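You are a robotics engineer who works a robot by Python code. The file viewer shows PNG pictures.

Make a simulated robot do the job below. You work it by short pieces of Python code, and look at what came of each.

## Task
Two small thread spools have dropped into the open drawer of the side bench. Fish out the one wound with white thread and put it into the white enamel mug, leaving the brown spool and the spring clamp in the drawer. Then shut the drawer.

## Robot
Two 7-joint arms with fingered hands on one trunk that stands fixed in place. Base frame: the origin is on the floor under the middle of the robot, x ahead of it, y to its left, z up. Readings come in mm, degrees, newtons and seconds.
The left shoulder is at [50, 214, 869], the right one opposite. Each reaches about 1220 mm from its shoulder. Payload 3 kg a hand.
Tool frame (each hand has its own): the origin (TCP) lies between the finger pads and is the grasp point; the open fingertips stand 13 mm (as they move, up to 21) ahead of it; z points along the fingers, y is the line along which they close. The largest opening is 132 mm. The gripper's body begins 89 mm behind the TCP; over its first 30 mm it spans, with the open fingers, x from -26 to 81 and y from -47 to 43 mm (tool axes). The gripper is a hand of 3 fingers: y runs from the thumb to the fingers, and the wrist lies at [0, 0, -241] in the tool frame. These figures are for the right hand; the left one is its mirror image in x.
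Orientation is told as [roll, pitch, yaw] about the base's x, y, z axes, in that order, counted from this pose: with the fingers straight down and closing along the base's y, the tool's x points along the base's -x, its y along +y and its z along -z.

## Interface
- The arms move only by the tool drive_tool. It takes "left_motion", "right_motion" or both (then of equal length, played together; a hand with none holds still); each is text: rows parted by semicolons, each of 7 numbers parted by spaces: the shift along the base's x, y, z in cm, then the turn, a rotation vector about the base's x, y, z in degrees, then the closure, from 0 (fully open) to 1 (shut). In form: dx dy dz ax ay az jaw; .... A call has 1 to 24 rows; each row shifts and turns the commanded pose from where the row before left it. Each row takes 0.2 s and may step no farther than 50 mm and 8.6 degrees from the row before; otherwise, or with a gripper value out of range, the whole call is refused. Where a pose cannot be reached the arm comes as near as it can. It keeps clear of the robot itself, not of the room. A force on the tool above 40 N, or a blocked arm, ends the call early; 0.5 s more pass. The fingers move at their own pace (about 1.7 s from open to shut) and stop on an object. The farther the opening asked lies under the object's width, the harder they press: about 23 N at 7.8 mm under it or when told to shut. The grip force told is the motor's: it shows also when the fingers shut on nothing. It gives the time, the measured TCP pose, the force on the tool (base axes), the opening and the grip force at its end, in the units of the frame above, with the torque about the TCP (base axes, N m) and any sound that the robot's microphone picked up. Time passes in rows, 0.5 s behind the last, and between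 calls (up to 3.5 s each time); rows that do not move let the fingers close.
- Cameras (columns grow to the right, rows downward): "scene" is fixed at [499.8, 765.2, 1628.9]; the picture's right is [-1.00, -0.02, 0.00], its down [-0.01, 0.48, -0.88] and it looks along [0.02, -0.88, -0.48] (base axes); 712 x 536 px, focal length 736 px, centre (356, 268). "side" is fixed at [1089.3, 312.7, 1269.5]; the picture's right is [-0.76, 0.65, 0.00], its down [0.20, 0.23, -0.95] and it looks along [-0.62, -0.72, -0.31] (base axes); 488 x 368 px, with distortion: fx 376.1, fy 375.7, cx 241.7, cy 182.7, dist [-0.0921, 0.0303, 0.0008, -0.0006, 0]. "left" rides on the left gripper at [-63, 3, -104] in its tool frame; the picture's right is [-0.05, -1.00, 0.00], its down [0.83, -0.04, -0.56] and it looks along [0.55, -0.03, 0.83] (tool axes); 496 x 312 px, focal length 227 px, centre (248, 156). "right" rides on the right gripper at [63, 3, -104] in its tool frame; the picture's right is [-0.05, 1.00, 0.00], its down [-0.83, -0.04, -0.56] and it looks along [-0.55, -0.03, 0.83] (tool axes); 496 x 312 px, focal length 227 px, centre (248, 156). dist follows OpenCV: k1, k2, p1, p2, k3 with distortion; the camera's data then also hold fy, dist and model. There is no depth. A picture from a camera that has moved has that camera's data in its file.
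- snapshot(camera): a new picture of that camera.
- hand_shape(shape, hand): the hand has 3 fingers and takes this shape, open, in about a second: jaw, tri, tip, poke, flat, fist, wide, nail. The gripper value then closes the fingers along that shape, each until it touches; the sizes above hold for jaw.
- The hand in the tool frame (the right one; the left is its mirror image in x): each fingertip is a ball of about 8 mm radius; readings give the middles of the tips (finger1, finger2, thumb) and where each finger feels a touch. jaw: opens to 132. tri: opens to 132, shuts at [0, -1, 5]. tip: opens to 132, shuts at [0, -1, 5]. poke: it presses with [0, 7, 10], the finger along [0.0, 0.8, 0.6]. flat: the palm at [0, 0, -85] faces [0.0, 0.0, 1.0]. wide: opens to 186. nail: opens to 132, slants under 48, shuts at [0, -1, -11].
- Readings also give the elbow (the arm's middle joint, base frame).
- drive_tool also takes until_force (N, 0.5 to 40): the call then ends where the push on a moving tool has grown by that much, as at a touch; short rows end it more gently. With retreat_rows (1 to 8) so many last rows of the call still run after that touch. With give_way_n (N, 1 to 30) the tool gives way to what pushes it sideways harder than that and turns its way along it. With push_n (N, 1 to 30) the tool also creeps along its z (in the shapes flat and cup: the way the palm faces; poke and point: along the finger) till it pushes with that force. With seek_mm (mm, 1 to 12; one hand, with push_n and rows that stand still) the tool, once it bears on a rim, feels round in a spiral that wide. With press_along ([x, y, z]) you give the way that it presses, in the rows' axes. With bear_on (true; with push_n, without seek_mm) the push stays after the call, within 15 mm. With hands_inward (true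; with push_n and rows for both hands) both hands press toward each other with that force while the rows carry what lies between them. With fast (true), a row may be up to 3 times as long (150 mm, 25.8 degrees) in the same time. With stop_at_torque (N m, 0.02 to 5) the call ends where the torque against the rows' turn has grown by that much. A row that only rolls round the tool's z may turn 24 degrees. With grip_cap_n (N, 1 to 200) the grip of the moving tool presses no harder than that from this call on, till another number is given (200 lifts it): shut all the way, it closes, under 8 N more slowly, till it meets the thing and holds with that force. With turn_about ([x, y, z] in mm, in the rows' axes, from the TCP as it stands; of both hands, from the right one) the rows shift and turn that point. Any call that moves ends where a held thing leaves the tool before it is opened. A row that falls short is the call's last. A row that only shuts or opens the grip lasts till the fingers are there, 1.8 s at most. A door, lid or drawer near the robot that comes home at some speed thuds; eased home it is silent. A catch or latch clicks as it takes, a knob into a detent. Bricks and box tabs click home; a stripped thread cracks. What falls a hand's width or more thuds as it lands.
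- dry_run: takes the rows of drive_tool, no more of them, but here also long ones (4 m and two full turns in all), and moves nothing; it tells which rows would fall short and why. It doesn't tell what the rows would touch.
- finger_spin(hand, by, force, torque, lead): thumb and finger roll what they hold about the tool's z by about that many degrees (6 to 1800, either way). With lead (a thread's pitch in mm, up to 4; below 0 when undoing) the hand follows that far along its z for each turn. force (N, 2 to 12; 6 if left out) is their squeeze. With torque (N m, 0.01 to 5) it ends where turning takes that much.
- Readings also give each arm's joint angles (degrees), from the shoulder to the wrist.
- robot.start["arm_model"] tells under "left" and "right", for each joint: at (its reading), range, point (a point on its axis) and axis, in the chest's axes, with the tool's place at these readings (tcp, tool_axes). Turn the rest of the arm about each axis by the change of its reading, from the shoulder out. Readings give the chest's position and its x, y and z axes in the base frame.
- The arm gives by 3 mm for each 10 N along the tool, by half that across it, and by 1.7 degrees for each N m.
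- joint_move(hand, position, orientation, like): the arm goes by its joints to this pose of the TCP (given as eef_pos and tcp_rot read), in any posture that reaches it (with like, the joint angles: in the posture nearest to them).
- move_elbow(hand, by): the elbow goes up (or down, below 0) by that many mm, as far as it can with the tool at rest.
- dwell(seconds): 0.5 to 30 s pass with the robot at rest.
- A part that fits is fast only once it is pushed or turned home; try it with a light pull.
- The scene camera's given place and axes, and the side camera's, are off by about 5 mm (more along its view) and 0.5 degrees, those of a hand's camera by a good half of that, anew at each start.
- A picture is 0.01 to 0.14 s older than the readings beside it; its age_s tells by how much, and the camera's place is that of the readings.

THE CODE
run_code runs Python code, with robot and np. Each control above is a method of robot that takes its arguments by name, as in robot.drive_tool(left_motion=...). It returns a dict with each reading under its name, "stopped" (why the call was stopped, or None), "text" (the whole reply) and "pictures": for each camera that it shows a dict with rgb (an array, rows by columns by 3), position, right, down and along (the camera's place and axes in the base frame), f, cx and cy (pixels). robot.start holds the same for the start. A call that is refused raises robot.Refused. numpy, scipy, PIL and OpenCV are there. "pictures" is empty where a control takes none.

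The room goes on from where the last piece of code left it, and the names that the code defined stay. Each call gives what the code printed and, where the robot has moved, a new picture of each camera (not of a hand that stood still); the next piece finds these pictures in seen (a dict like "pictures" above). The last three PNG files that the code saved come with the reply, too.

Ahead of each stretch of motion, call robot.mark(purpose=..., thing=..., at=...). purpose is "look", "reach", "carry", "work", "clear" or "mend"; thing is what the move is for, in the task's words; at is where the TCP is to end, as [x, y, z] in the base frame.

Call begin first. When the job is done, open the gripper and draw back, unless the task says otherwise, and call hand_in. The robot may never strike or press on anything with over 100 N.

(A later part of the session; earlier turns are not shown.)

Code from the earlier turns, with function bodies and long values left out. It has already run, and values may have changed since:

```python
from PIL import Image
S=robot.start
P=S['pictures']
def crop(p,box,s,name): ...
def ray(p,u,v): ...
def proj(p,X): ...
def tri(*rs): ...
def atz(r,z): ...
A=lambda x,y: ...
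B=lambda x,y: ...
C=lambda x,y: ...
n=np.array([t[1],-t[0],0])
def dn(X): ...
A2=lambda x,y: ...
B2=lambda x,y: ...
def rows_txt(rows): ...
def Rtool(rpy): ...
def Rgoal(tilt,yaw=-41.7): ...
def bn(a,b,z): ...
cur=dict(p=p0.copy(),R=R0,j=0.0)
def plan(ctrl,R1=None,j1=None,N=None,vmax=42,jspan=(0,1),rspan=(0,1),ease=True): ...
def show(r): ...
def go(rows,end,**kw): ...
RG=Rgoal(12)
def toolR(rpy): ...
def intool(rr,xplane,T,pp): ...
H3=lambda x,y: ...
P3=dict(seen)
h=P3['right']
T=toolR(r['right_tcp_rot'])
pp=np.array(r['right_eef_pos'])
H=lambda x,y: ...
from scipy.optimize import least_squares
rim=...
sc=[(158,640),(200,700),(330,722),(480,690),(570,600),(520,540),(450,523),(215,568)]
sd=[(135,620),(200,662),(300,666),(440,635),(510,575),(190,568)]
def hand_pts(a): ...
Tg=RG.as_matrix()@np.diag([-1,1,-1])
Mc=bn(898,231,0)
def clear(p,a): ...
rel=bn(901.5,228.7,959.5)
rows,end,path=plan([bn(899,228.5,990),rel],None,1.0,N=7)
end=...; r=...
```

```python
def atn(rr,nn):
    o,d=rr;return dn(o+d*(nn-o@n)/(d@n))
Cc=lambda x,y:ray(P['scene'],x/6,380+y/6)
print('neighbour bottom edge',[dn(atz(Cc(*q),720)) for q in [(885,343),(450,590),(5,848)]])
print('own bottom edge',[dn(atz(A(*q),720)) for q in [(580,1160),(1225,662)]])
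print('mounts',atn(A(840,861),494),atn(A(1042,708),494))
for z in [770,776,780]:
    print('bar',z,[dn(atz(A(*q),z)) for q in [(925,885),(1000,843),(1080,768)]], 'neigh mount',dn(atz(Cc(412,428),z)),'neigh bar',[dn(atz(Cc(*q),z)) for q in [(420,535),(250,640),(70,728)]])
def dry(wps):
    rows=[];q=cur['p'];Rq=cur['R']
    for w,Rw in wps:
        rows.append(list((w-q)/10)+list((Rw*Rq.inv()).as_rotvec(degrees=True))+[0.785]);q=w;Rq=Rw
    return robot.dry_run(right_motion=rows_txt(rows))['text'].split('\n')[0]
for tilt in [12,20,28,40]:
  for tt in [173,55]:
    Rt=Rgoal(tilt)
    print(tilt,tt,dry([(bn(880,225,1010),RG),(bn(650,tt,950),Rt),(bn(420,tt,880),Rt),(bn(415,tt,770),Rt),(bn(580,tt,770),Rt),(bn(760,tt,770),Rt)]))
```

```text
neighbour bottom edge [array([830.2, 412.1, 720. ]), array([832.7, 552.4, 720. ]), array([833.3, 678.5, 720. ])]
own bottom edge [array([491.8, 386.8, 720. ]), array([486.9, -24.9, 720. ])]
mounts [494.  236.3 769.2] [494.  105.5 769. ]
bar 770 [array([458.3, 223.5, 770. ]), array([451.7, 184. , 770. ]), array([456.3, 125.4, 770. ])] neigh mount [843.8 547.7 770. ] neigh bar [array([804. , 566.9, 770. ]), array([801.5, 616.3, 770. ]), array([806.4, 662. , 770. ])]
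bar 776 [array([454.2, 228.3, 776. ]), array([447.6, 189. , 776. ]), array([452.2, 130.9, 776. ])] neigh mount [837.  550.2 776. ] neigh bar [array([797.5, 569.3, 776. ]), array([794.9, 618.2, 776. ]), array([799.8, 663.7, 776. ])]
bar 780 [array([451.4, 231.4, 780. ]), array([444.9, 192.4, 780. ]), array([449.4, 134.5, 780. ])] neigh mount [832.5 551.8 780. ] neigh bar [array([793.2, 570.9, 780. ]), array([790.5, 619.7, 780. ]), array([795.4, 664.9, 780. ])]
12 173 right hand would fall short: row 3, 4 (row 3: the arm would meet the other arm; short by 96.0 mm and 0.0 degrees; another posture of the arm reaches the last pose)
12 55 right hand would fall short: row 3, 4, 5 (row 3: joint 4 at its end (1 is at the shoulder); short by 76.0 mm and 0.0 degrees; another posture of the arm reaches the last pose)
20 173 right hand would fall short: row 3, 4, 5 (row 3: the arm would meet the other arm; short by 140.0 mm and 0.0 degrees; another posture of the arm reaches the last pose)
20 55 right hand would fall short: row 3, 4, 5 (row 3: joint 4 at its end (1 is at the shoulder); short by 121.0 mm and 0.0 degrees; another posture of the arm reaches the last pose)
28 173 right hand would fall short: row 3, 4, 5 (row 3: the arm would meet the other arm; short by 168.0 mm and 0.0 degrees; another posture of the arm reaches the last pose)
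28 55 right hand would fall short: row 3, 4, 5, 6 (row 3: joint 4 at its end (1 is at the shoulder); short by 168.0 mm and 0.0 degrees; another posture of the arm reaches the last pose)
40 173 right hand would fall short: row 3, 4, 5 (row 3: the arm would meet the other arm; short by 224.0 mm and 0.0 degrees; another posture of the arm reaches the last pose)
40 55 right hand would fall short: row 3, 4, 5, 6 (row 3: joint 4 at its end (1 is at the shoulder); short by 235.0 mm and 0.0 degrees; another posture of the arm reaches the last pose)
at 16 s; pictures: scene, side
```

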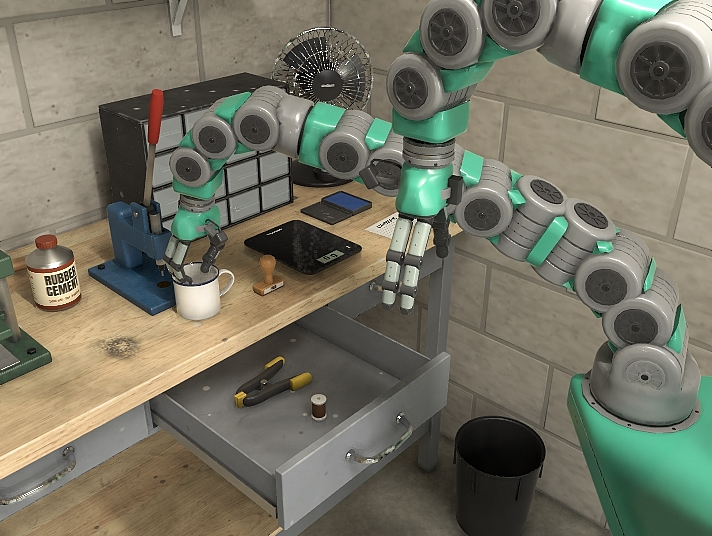

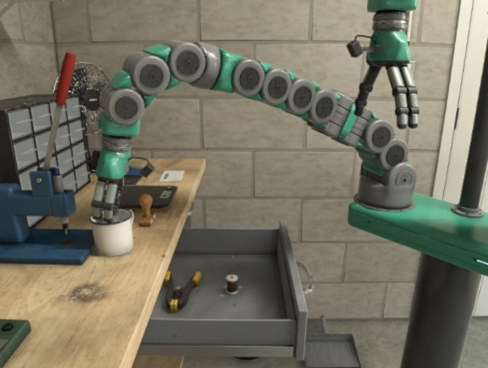

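```python
curL=dict(p=np.array(S['left_eef_pos'],float),R=Rtool(S['left_tcp_rot']),j=0.0)
print(dn(curL['p']))
def mk(c,wps,j):
    rows=[];q=c['p'];Rq=c['R']
    for w,Rw in wps:
        rows.append(list((w-q)/10)+list((Rw*Rq.inv()).as_rotvec(degrees=True))+[j]);q=w;Rq=Rw
    return rows
park=bn(720,-70,1080)
for t0,t1 in [(10,50),(20,50),(30,50),(40,50),(50,50),(30,58)]:
    L=[(curL['p'],curL['R']),(curL['p'],curL['R']),(bn(400,171,900),Rgoal(t0)),(bn(410,171,770),Rgoal(t0)),(bn(520,171,770),Rgoal(t0+(t1-t0)/3)),(bn(640,171,770),Rgoal(t0+(t1-t0)*2/3)),(bn(775,171,770),Rgoal(t1)),(bn(660,171,830),Rgoal(t1))]
    Rr=[(bn(885,225,1020),RG)]+[(park,RG)]*7
    print(t0,t1,robot.dry_run(left_motion=rows_txt(mk(curL,L,1.0)),right_motion=rows_txt(mk(cur,Rr,0.785)))['text'].split('fingertips')[0])
```

```text
[ 353.2  256.7 1177.7]
10 50 every row is in reach
left 
20 50 every row is in reach
left 
30 50 every row is in reach
left 
40 50 left hand would fall short: row 3, 4, 5 (row 3: joint 4 at its end (1 is at the shoulder); short by 30.0 mm and 5.0 degrees; another posture of the arm reaches the last pose)
left 
50 50 left hand would fall short: row 3, 4, 5 (row 3: joint 4 at its end (1 is at the shoulder); short by 70.0 mm and 13.0 degrees; another posture of the arm reaches the last pose)
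left 
30 58 every row is in reach
left
at 16 s; pictures: scene, side
```

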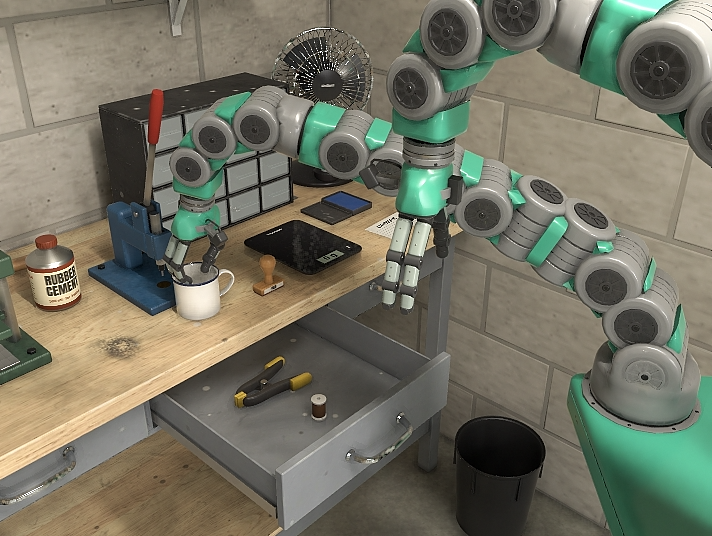

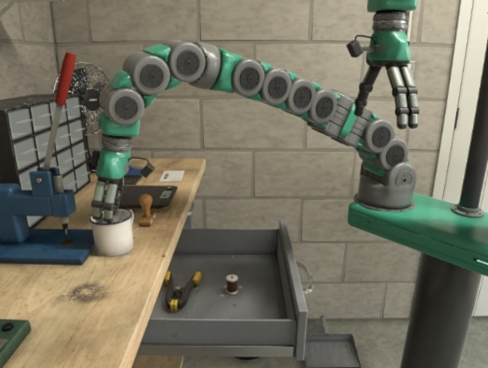

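```python
rows,end,path=plan([bn(888,227,1045),bn(840,170,1070),park],None,0.0,vmax=44,jspan=(0.35,1))
print(np.array([dn(x) for x in path]))
d=robot.dry_run(right_motion=rows_txt(rows));print(d['text'])
if 'every row' in d['text']:
    robot.mark(purpose='clear',thing='white enamel mug',at=[float(x) for x in park.round(0)])
    r=go(rows,end)
```

```text
[[ 9.0050e+02  2.2850e+02  9.6530e+02]
 [ 8.9700e+02  2.2680e+02  9.8120e+02]
 [ 8.8890e+02  2.2000e+02  1.0039e+03]
 [ 8.7460e+02  2.0320e+02  1.0271e+03]
 [ 8.5560e+02  1.7630e+02  1.0447e+03]
 [ 8.3470e+02  1.4310e+02  1.0566e+03]
 [ 8.1350e+02  1.0690e+02  1.0646e+03]
 [ 7.9280e+02  6.9900e+01  1.0700e+03]
 [ 7.7340e+02  3.4000e+01  1.0737e+03]
 [ 7.5610e+02  9.0000e-01  1.0762e+03]
 [ 7.4140e+02 -2.7700e+01  1.0780e+03]
 [ 7.3000e+02 -5.0100e+01  1.0791e+03]
 [ 7.2260e+02 -6.4800e+01  1.0798e+03]
 [ 7.2000e+02 -7.0000e+01  1.0800e+03]]
every row is in reach
right fingertips at the last pose, as now bent (base frame): [[497.0, -508.0, 1073.0], [514.0, -524.0, 1078.0], [476.0, -549.0, 1077.0]]
{'stopped': None, 'time_s': 18.8, 'right_eef_pos': [489.0, -530.6, 1078.9], 'right_tcp_rot': [-0.2, -12.1, -41.6], 'right_ft_force': [0.2, -0.1, 0.0], 'right_torque': [-0.05, -0.01, 0.0], 'right_gripper_width': 103.6, 'right_finger_force': 0.0, 'right_shape': 'jaw', 'right_fingertips': [[12.4, 64.0, 5.6], [-12.5, 63.8, 6.0], [-0.2, -65.1, 5.6]], 'right_joint angles': [33.7, 4.2, 1.0, 22.1, -4.0, 22.4, -81.6], 'right_elbow': [246.4, -359.4, 1445.4], "right joints allow a turn about the tool's z of": [280.0, -110.0]}
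bench frame [ 718.   -71.2 1078.9]
['time_s: 18.8', "right joints allow a turn about the tool's z of: [280.0, -110.0]"]
at 19 s; pictures: scene, right, side
```

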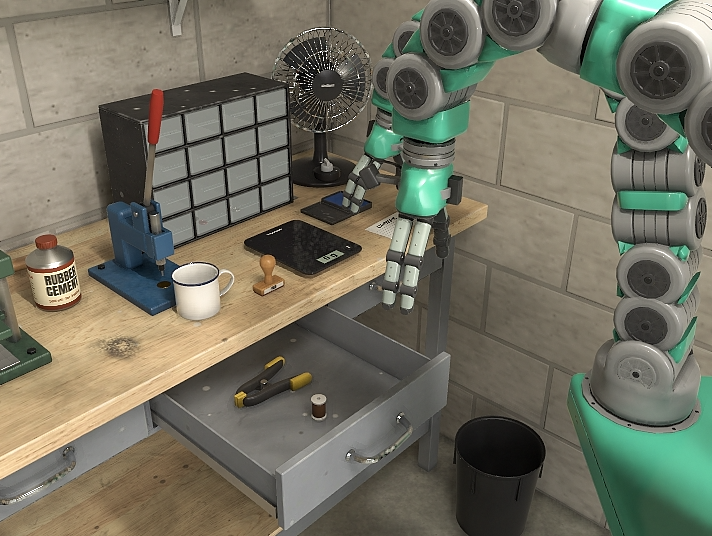

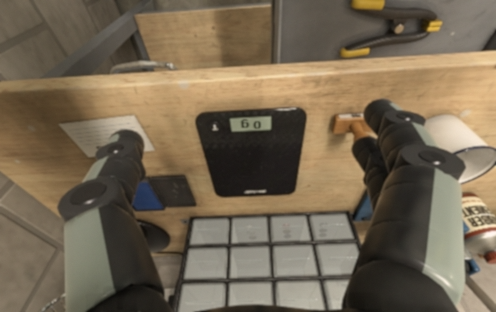

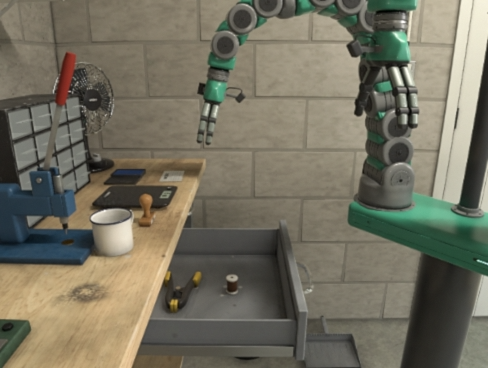

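```python
curR=dict(cur);cur.update(curL)
def showL(r):
    print({k:r[k] for k in r if k.startswith('left') or k in('stopped','time_s')}); print('bench frame',dn(r['left_eef_pos']))
    print([l for l in r['text'].split('\n') if not l.startswith(('left_','right_','chest'))])
def goL(rows,end,**kw):
    r=robot.drive_tool(left_motion=rows_txt(rows),**kw)
    cur.update(end)
    if r['stopped']: cur['p']=np.array(r['left_eef_pos'],float)
    showL(r);return r
preL=bn(412,163,770)
rows,end,path=plan([bn(385,180,880),bn(392,163,790),preL],Rgoal(30),0.97,vmax=44,jspan=(0,0.7),rspan=(0,0.95))
print(np.array([dn(x) for x in path]))
d=robot.dry_run(left_motion=rows_txt(rows));print(d['text'])
if 'every row' in d['text']:
    robot.mark(purpose='reach',thing='drawer handle',at=[float(x) for x in preL.round(0)])
    r=goL(rows,end)
```

```text
[[ 353.7  255.4 1172.5]
 [ 355.3  251.6 1157.8]
 [ 357.7  245.8 1135.2]
 [ 360.8  238.4 1105.9]
 [ 364.4  229.7 1071.6]
 [ 368.5  220.2 1033.6]
 [ 372.7  210.3  993.4]
 [ 377.2  200.3  952.5]
 [ 381.8  190.8  912.2]
 [ 386.4  182.1  874.1]
 [ 391.3  174.6  839.7]
 [ 396.5  168.7  810.4]
 [ 402.4  164.8  788. ]
 [ 408.6  163.2  774.2]
 [ 412.   163.   770. ]]
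every row is in reach
left fingertips at the last pose, as now bent (base frame): [[475.0, -106.0, 773.0], [459.0, -92.0, 761.0], [367.0, -210.0, 768.0]]
{'stopped': None, 'time_s': 22.5, 'left_eef_pos': [415.4, -153.0, 770.6], 'left_tcp_rot': [-0.1, -29.5, -41.7], 'left_ft_force': [0.7, -0.8, 0.4], 'left_torque': [-0.01, -0.01, 0.01], 'left_gripper_width': 4.4, 'left_finger_force': 0.1, 'left_shape': 'jaw', 'left_fingertips': [[-12.0, 9.6, 5.0], [12.2, 8.9, 5.2], [0.3, -10.9, 4.7]], 'left_joint angles': [-46.5, 9.3, -0.6, 36.5, 4.2, -7.7, 91.3], 'left_elbow': [278.2, -29.3, 1266.2], "left joints allow a turn about the tool's z of": [320.0, -130.0]}
bench frame [412.  161.9 770.6]
['time_s: 22.5', "left joints allow a turn about the tool's z of: [320.0, -130.0]"]
at 23 s; pictures: scene, right, left, side
```

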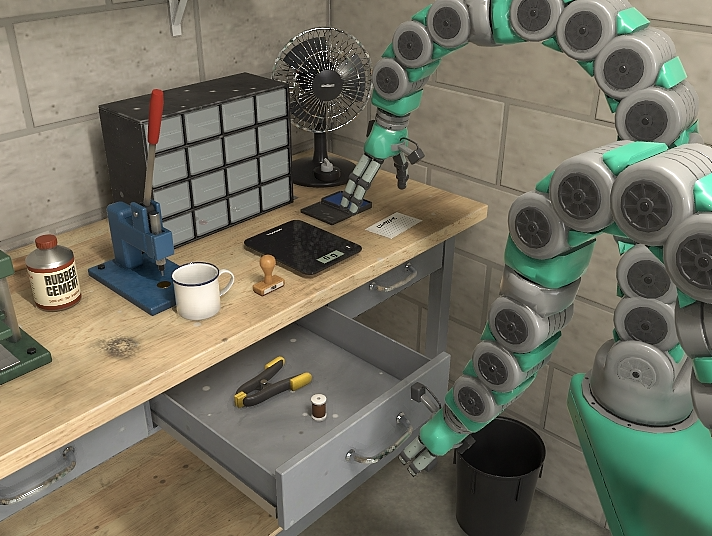

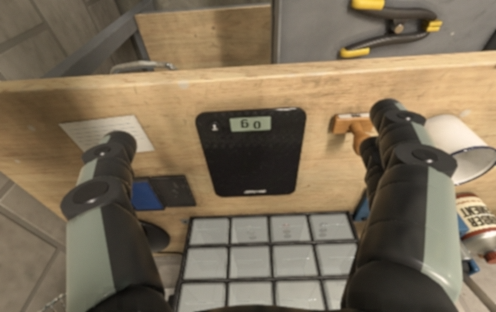

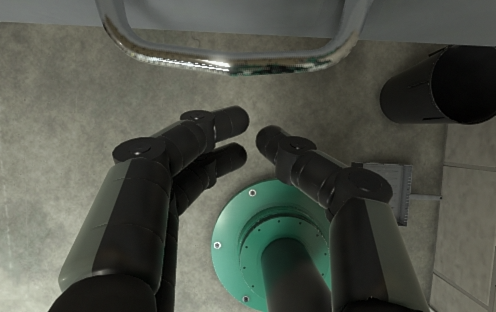

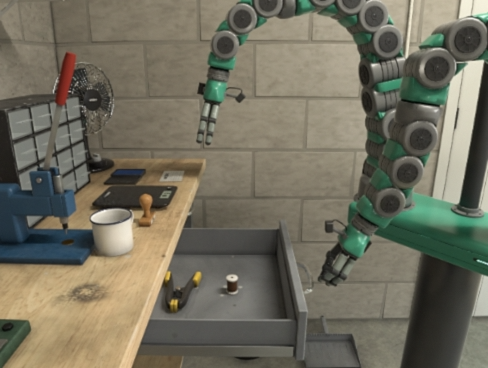

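```python
P4=dict(seen);h=P4['left']
crop(h,(80,0,400,200),4,'a.png')
crop(P4['scene'],(330,380,470,490),8,'b.png')
crop(P4['side'],(270,210,380,320),9,'c.png')
T=toolR(r['left_tcp_rot']);pp=np.array(r['left_eef_pos'])
for f in r['left_fingertips']:
    X=pp+T@np.array(f);print(dn(X),(proj(h,X)-[80,0])*4,(proj(P4['scene'],X)-[330,380])*8,(proj(P4['side'],X)-[270,210])*9)
for z in [765,770,775,780]:
    print(z,'hand',dn(atz(ray(h,230,67.5),z)),'scene',dn(atz(A(1000,843),z)))
```

```text
[424.9 171.5 772.1] [607.1510428  485.37488427] [617.84435014 588.21862248] [465.2716519  609.91750447]
[404.  170.8 760.1] [610.27123723 637.20405492] [697.11625188 679.42375065] [538.71205212 647.03793035]
[414.  151.  766.4] [754.12098673 574.55123382] [719.7396095  583.13017173] [489.55689947 587.28954336]
765 hand [454.5 173.9 765. ] scene [455.  179.8 765. ]
770 hand [453.  173.6 770. ] scene [451.7 184.  770. ]
775 hand [451.4 173.3 775. ] scene [448.2 188.2 775. ]
780 hand [449.9 172.9 780. ] scene [444.9 192.4 780. ]
at 23 s; pictures: a.png, b.png, c.png
```

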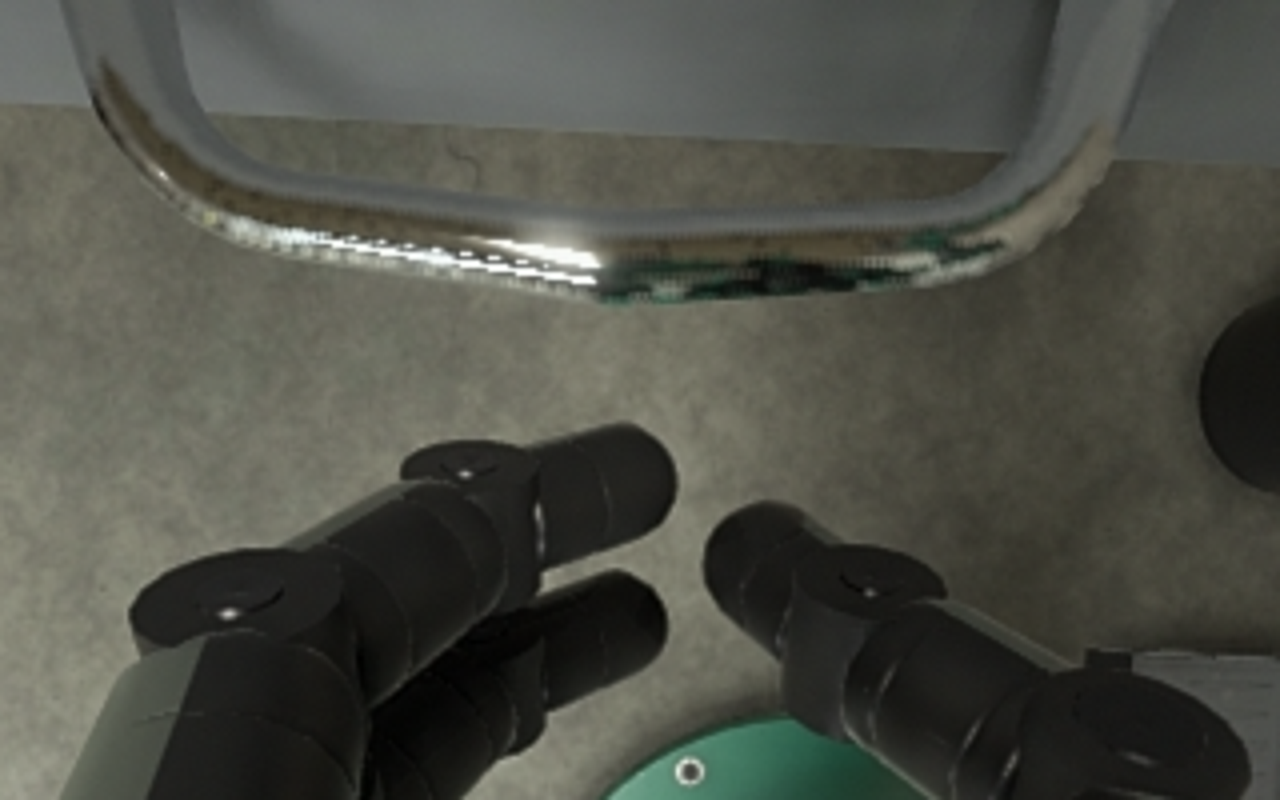

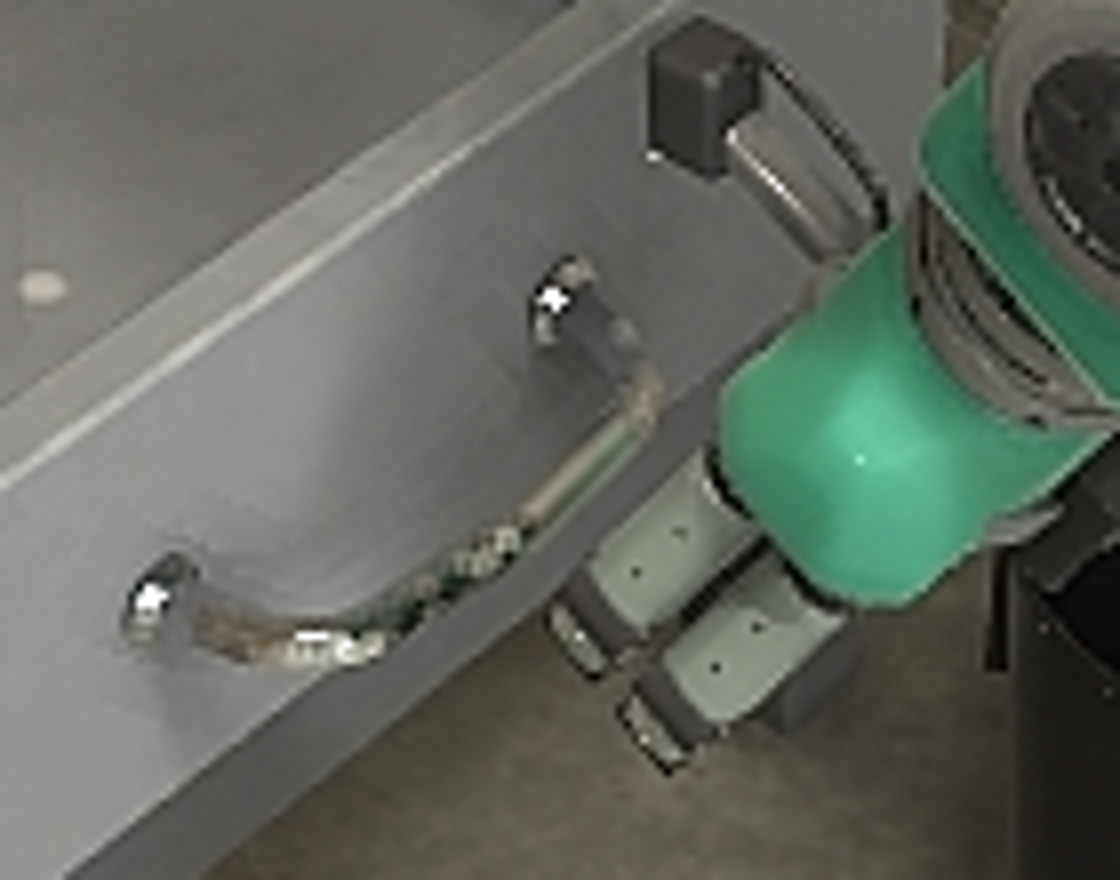

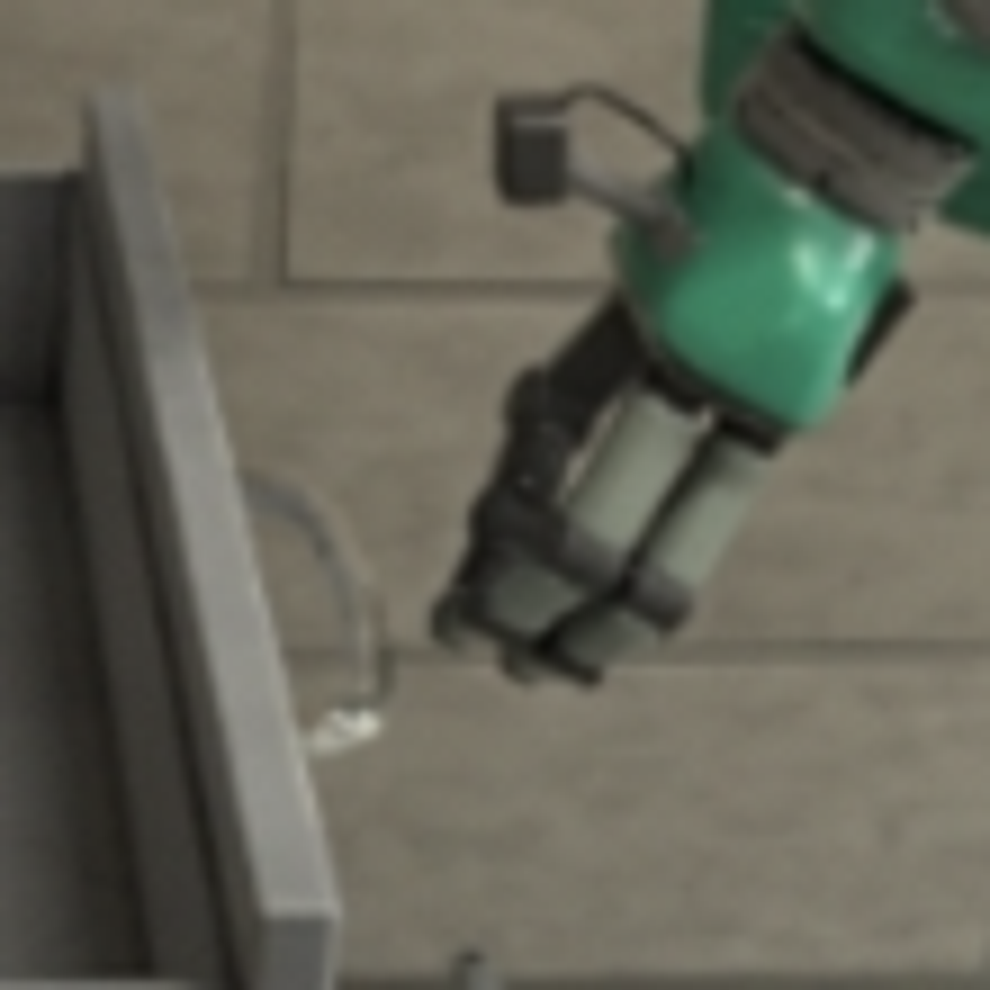

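```python
Hh=lambda x,y:ray(h,80+x/4,y/4)
Sc=lambda x,y:ray(P4['scene'],330+x/8,380+y/8)
Sd=lambda x,y:ray(P4['side'],270+x/9,210+y/9)
for rs in [(Hh(605,255),Sc(522,524)),(Hh(605,255),Sc(522,524),Sd(372,608)),(Sc(522,524),Sd(372,608))]:
    X,e=tri(*rs);print(dn(X),e)
X,e=tri(Sd(452,618),Hh(622,478));print('ball',dn(X),e)
print('face bottom',[dn(atz(Hh(*q),720)) for q in [(0,103),(600,130),(1279,165)]])
# push: the leading fingertip runs along the runners while the hand leans over it
ball=np.array([-12,9.3,5.])
def tcp_for(b,tilt): return b-Rgoal(tilt).as_matrix()@np.diag([-1,1,-1])@ball
def push_rows(ns,tilts,zb,tb=172):
    rows=[];q=cur['p'];Rq=cur['R']
    for a,ti in zip(ns,tilts):
        w=tcp_for(bn(a,tb,zb),ti);Rw=Rgoal(ti)
        rows.append(list((w-q)/10)+list((Rw*Rq.inv()).as_rotvec(degrees=True))+[0.97]);q=w;Rq=Rw
    return rows,dict(p=q,R=Rq,j=0.97)
steps=[5,6,6,7,9,12,15,18,20,21,21,21,21,21,21,21,21,20,18,15,12,9,6,4]
ns=425+np.cumsum(steps);tilts=np.interp(ns,[440,720],[30,55]);print(ns,len(ns))
rows,end=push_rows(ns,tilts,770)
print(robot.dry_run(left_motion=rows_txt(rows))['text'])
```

```text
[452.  172.2 774.3] [1.5, 1.5]
[451.4 172.6 774.4] [2.0, 1.1, 1.2]
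[450.5 172.  773.6] [0.4, 0.4]
ball [427.1 169.5 768.3] [0.8, 0.8]
face bottom [array([492. , 285.2, 720. ]), array([493.2, 177.8, 720. ]), array([493.8,  51.4, 720. ])]
[430 436 442 449 458 470 485 503 523 544 565 586 607 628 649 670 691 711
 729 744 756 765 771 775] 24
every row is in reach
left fingertips at the last pose, as now bent (base frame): [[693.0, -388.0, 771.0], [682.0, -379.0, 751.0], [674.0, -398.0, 762.0]]
at 23 s; pictures: scene, side
```

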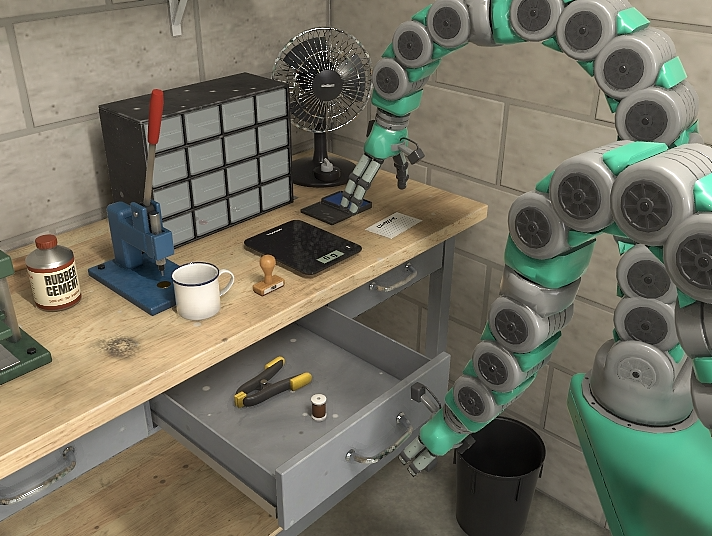

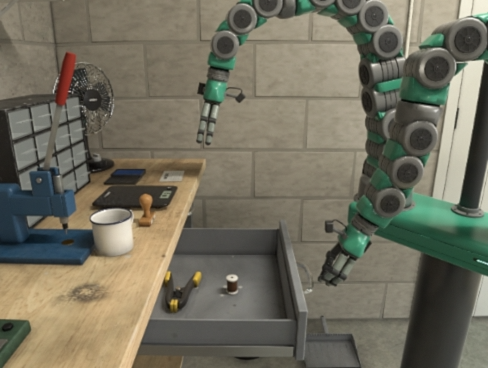

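```python
steps=[4,5,5,6,8,11,14,17,19,20,20,20,20,20,20,20,20,19,17,15,12,9,6,4]
ns=425+np.cumsum(steps);tilts=np.interp(ns,[440,715],[30,55]);print(ns[-1])
rows,end=push_rows(ns,tilts,775.5)
# spread the small change of height over the first three rows
dz=rows[0][2]
for i in range(3): rows[i][2]+=dz/3-(dz if i==0 else 0)
robot.mark(purpose='work',thing='drawer',at=[float(x) for x in tcp_for(bn(779,172,775.5),55).round(0)])
r=goL(rows,end)
```

```text
756
{'stopped': None, 'time_s': 27.7, 'left_eef_pos': [663.2, -373.8, 767.9], 'left_tcp_rot': [0.0, -54.7, -41.7], 'left_ft_force': [-4.7, 0.8, -1.6], 'left_torque': [0.0, 0.03, -0.01], 'left_gripper_width': 4.2, 'left_finger_force': 0.1, 'left_shape': 'jaw', 'left_fingertips': [[-12.0, 9.6, 5.0], [12.4, 10.1, 5.5], [0.3, -10.9, 4.7]], 'left_touch': [[-17.2, 10.6, 10.3], None, None], 'left_joint angles': [-44.9, 20.0, 0.2, 22.5, 5.8, -8.2, 86.2], 'left_elbow': [388.4, -123.9, 1143.3], "left joints allow a turn about the tool's z of": [280.0, -110.0]}
bench frame [743.9 161.8 767.9]
['time_s: 27.7', "left joints allow a turn about the tool's z of: [280.0, -110.0]"]
at 28 s; pictures: scene, left, side
```

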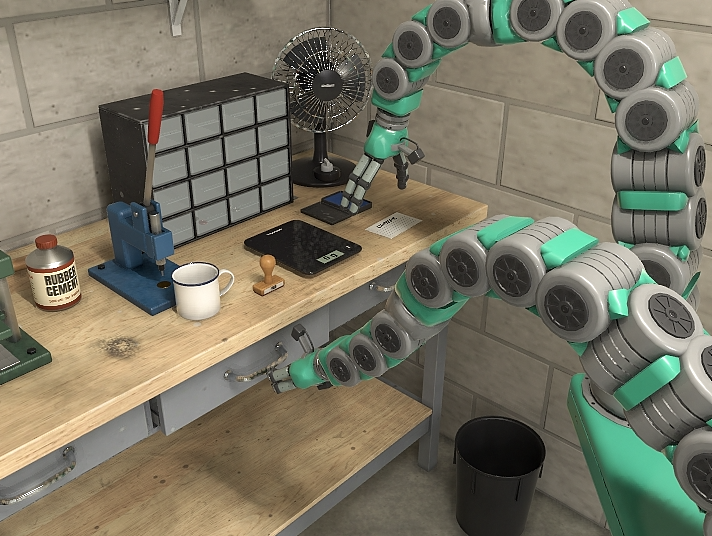

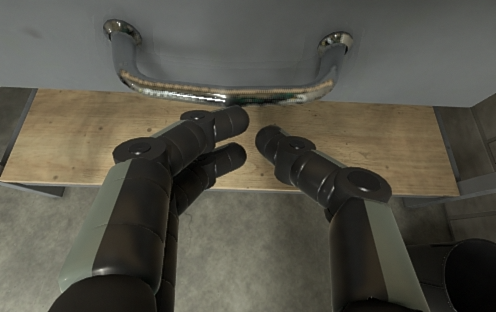

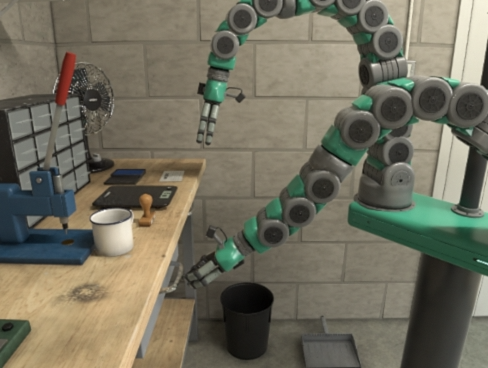

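```python
rows=[list(n*0.3)+[0,0,0,0.97] for i in range(12)]
end=dict(cur);end['p']=cur['p']+36*n
r=goL(rows,end,until_force=9)
crop(seen['scene'],(100,290,360,460),5,'a.png')
```

```text
{'stopped': "stopped in row 11 (left hand): the force on the tool changed by as much as was asked; the commanded pose now lies on the row's line, as far along as the tool got", 'time_s': 30.4, 'left_eef_pos': [680.9, -389.7, 768.2], 'left_tcp_rot': [-0.2, -54.5, -41.3], 'left_ft_force': [-2.0, 0.8, -2.2], 'left_torque': [0.0, 0.05, 0.01], 'left_gripper_width': 3.5, 'left_finger_force': 0.0, 'left_shape': 'jaw', 'left_fingertips': [[-12.0, 9.6, 5.0], [12.4, 10.1, 5.5], [0.3, -10.9, 4.7]], 'left_touch': [[-15.5, 12.7, 11.0], None, None], 'left_joint angles': [-44.7, 20.9, 0.1, 20.6, 7.3, -6.6, 84.9], 'left_elbow': [399.3, -128.1, 1132.0], "left joints allow a turn about the tool's z of": [270.0, -100.0]}
bench frame [767.7 161.7 768.2]
['time_s: 30.4', "left joints allow a turn about the tool's z of: [270.0, -100.0]", 'heard: click', "stopped in row 11 (left hand): the force on the tool changed by as much as was asked; the commanded pose now lies on the row's line, as far along as the tool got"]
at 30 s; pictures: scene, left, side, a.png
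```

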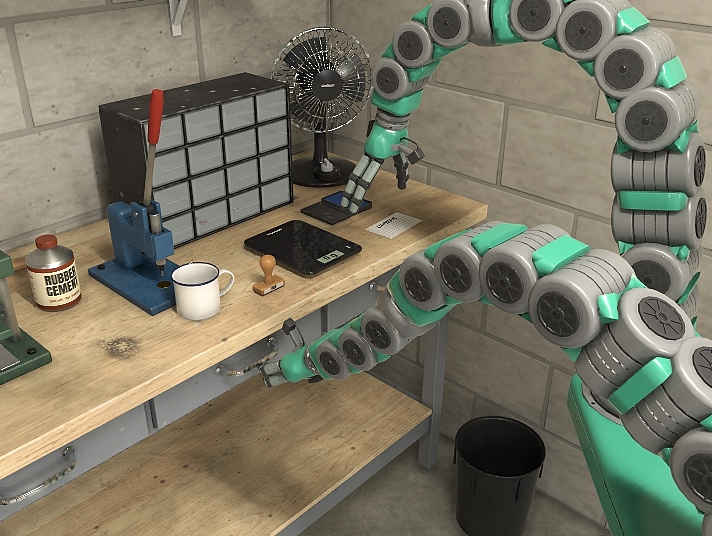

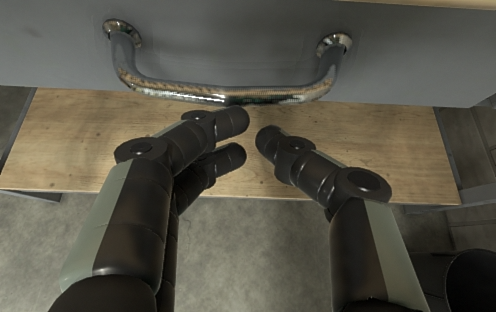

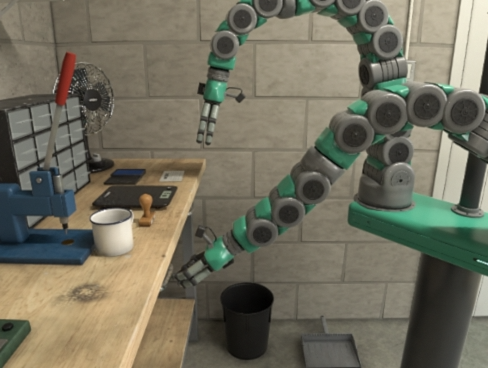

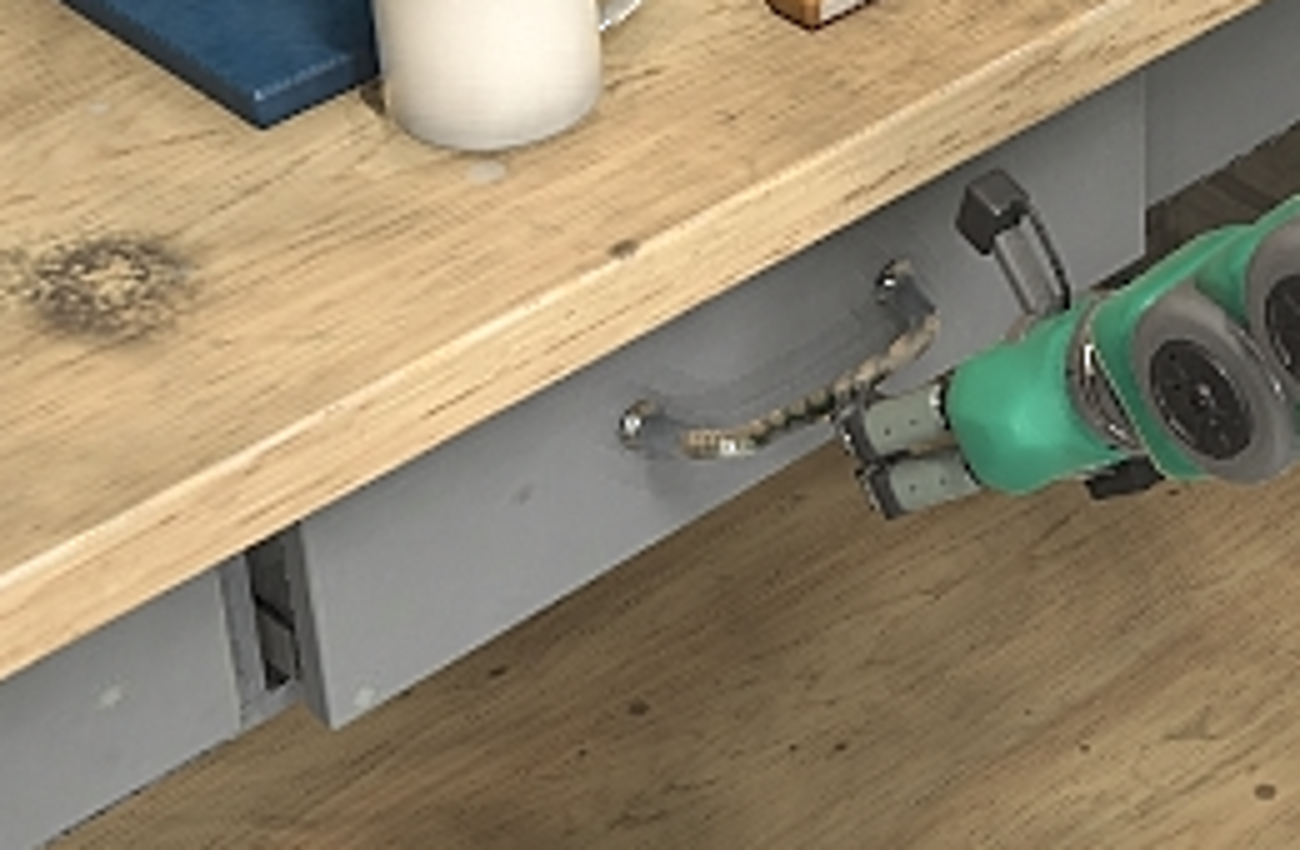

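```python
P5=dict(seen)
crop(P5['scene'],(100,290,360,460),5,'a.png')
crop(P5['scene'],(120,380,200,450),12,'b.png')
```

```text
at 30 s; pictures: a.png, b.png
```

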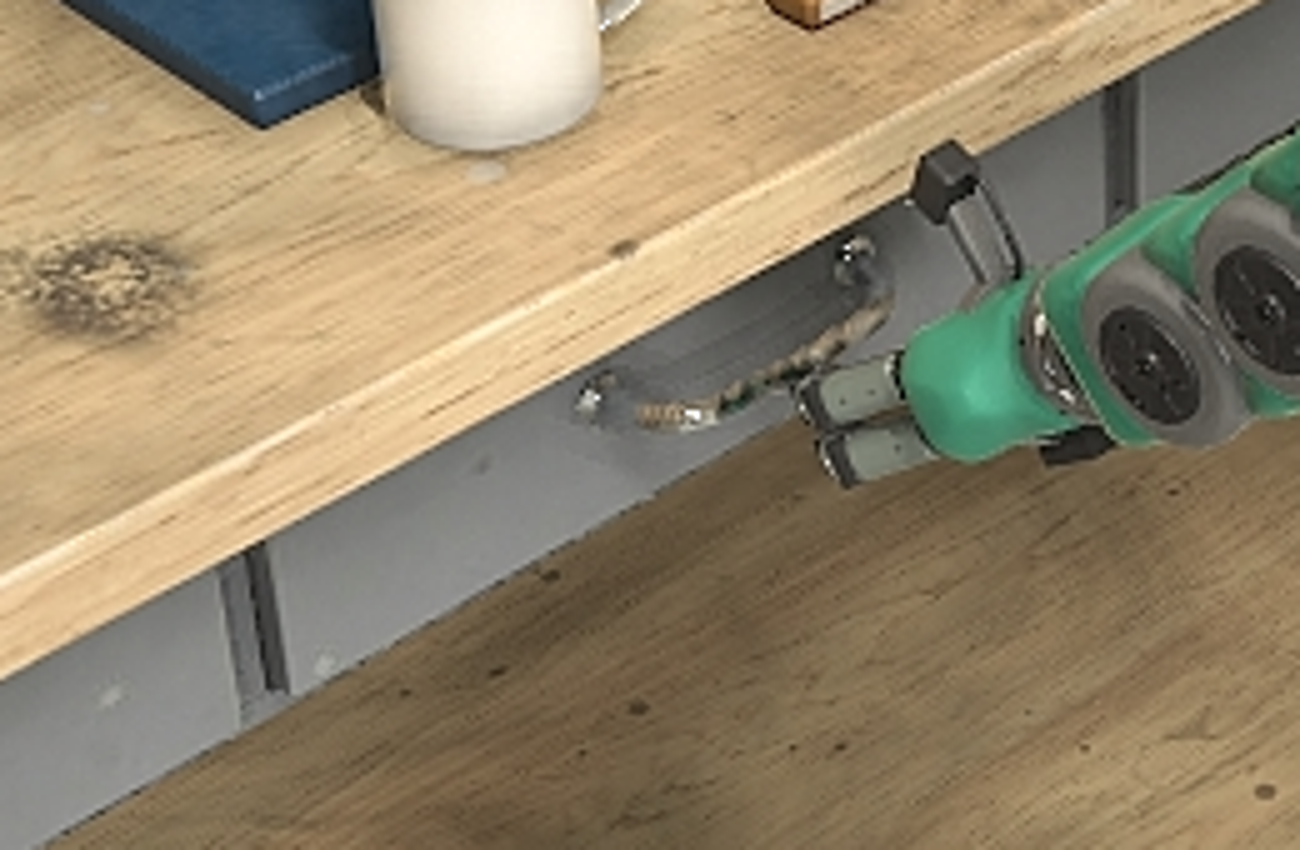

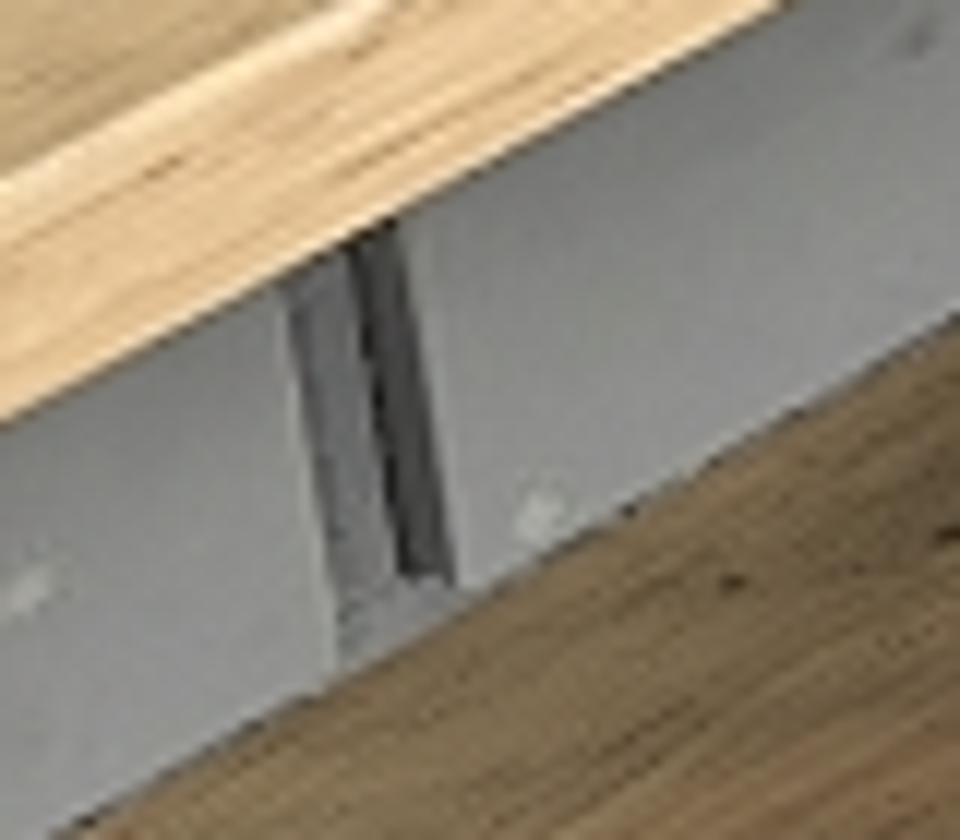

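```python
back=bn(620,165,860)
rows,end,path=plan([bn(690,162,775),back],Rgoal(42),0.0,N=11,jspan=(0.2,0.75))
d=robot.dry_run(left_motion=rows_txt(rows));print(d['text'])
if 'every row' in d['text']:
    robot.mark(purpose='clear',thing='drawer',at=[float(x) for x in back.round(0)])
    r=goL(rows,end)
```

```text
every row is in reach
left fingertips at the last pose, as now bent (base frame): [[589.0, -291.0, 866.0], [576.0, -278.0, 849.0], [568.0, -300.0, 858.0]]
{'stopped': None, 'time_s': 33.1, 'left_eef_pos': [573.4, -290.2, 861.4], 'left_tcp_rot': [-0.1, -42.3, -41.7], 'left_ft_force': [-0.4, -0.9, -0.5], 'left_torque': [0.02, 0.03, -0.02], 'left_gripper_width': 108.2, 'left_finger_force': 0.0, 'left_shape': 'jaw', 'left_fingertips': [[-12.0, 66.7, 6.6], [12.0, 66.2, 6.2], [-0.6, -68.6, 3.5]], 'left_joint angles': [-44.2, 12.1, -0.7, 27.4, 9.0, -2.7, 84.3], 'left_elbow': [326.5, -62.6, 1276.1], "left joints allow a turn about the tool's z of": [360.0, -190.0]}
bench frame [621.2 164.5 861.4]
['time_s: 33.1', "left joints allow a turn about the tool's z of: [360.0, -190.0]"]
at 33 s; pictures: scene, left, side
```

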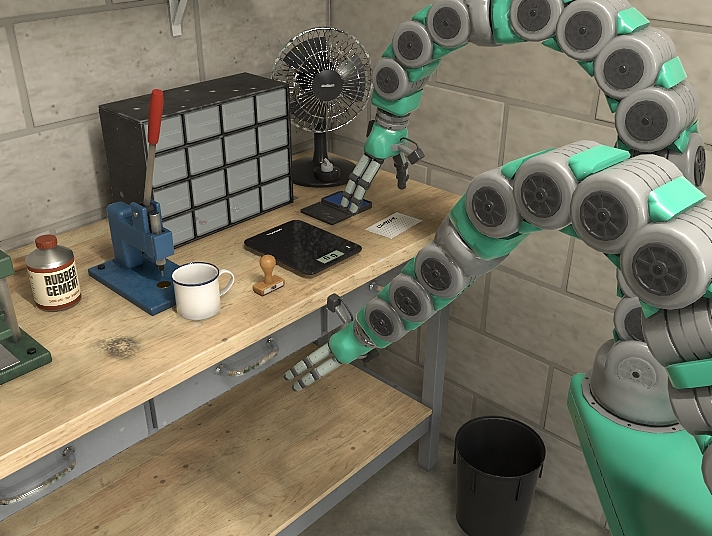

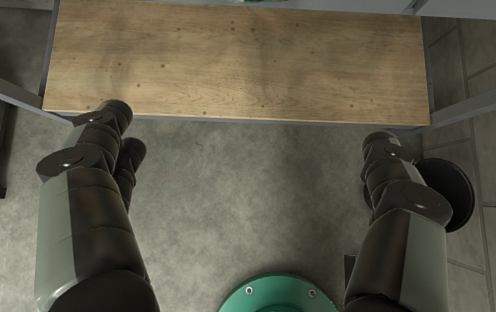

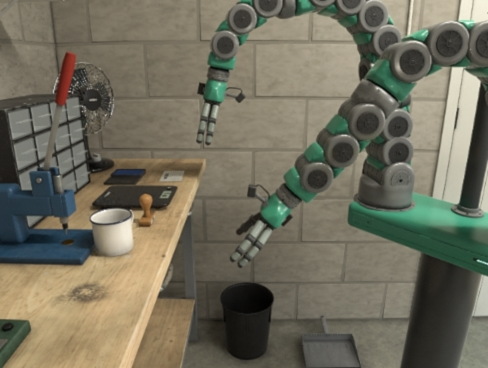

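```python
a=P['scene']['rgb'].astype(float);b=seen['scene']['rgb'].astype(float);c=P5['scene']['rgb'].astype(float)
d1=np.clip(np.abs(a-b).mean(2)*4,0,255).astype(np.uint8)
d2=np.clip(np.abs(c-b).mean(2)*4,0,255).astype(np.uint8)
Image.fromarray(np.hstack([d1,d2])).save('a.png')
crop(seen['scene'],(100,240,360,460),4,'b.png')
```

```text
at 33 s; pictures: a.png, b.png
```

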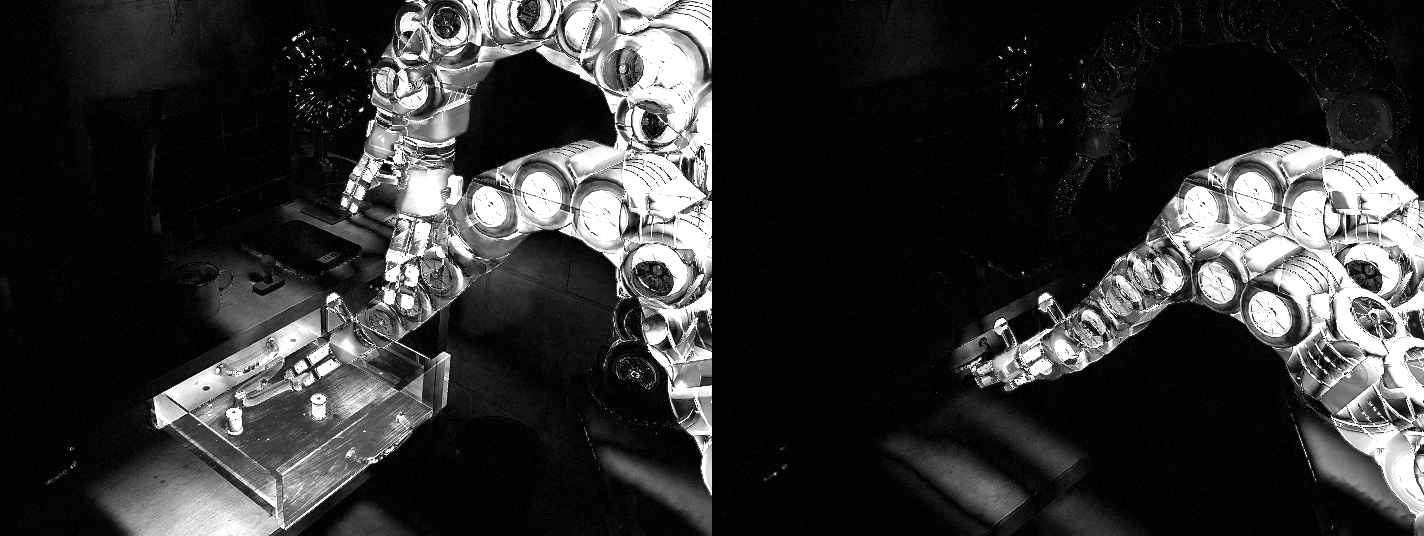

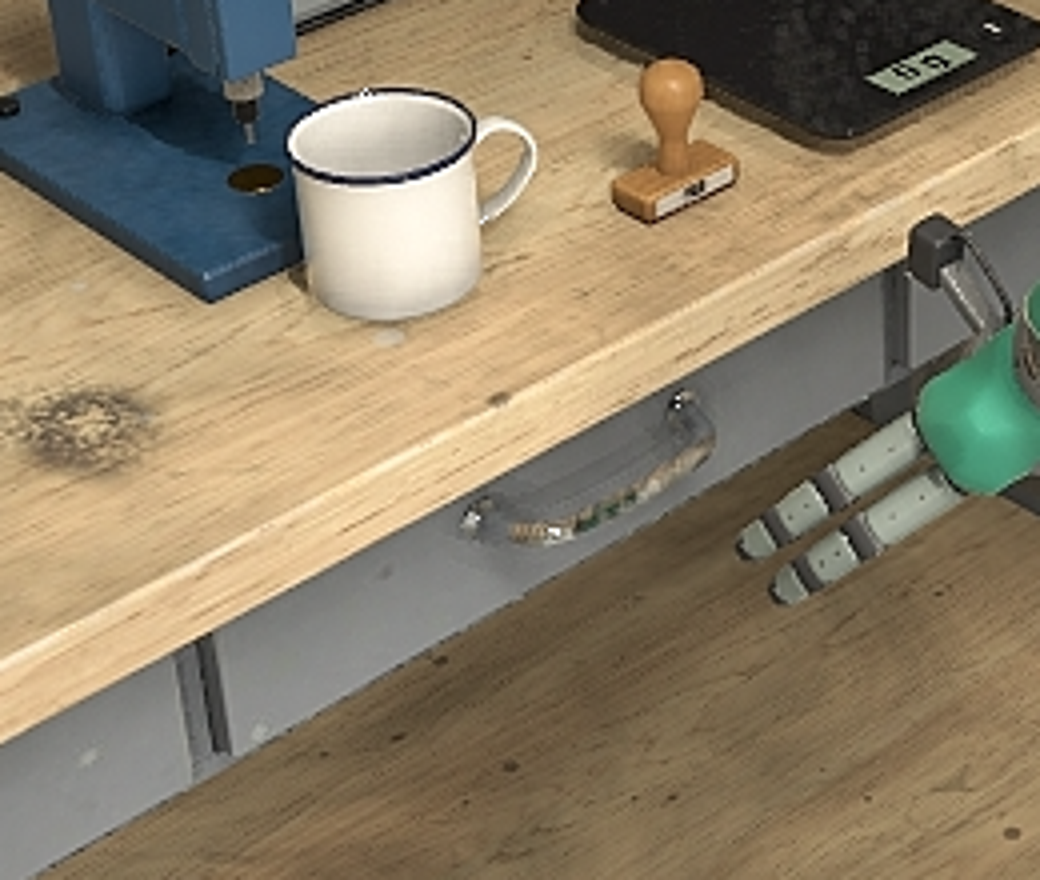

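Request:
hand_in()

```text
Handed in.
```

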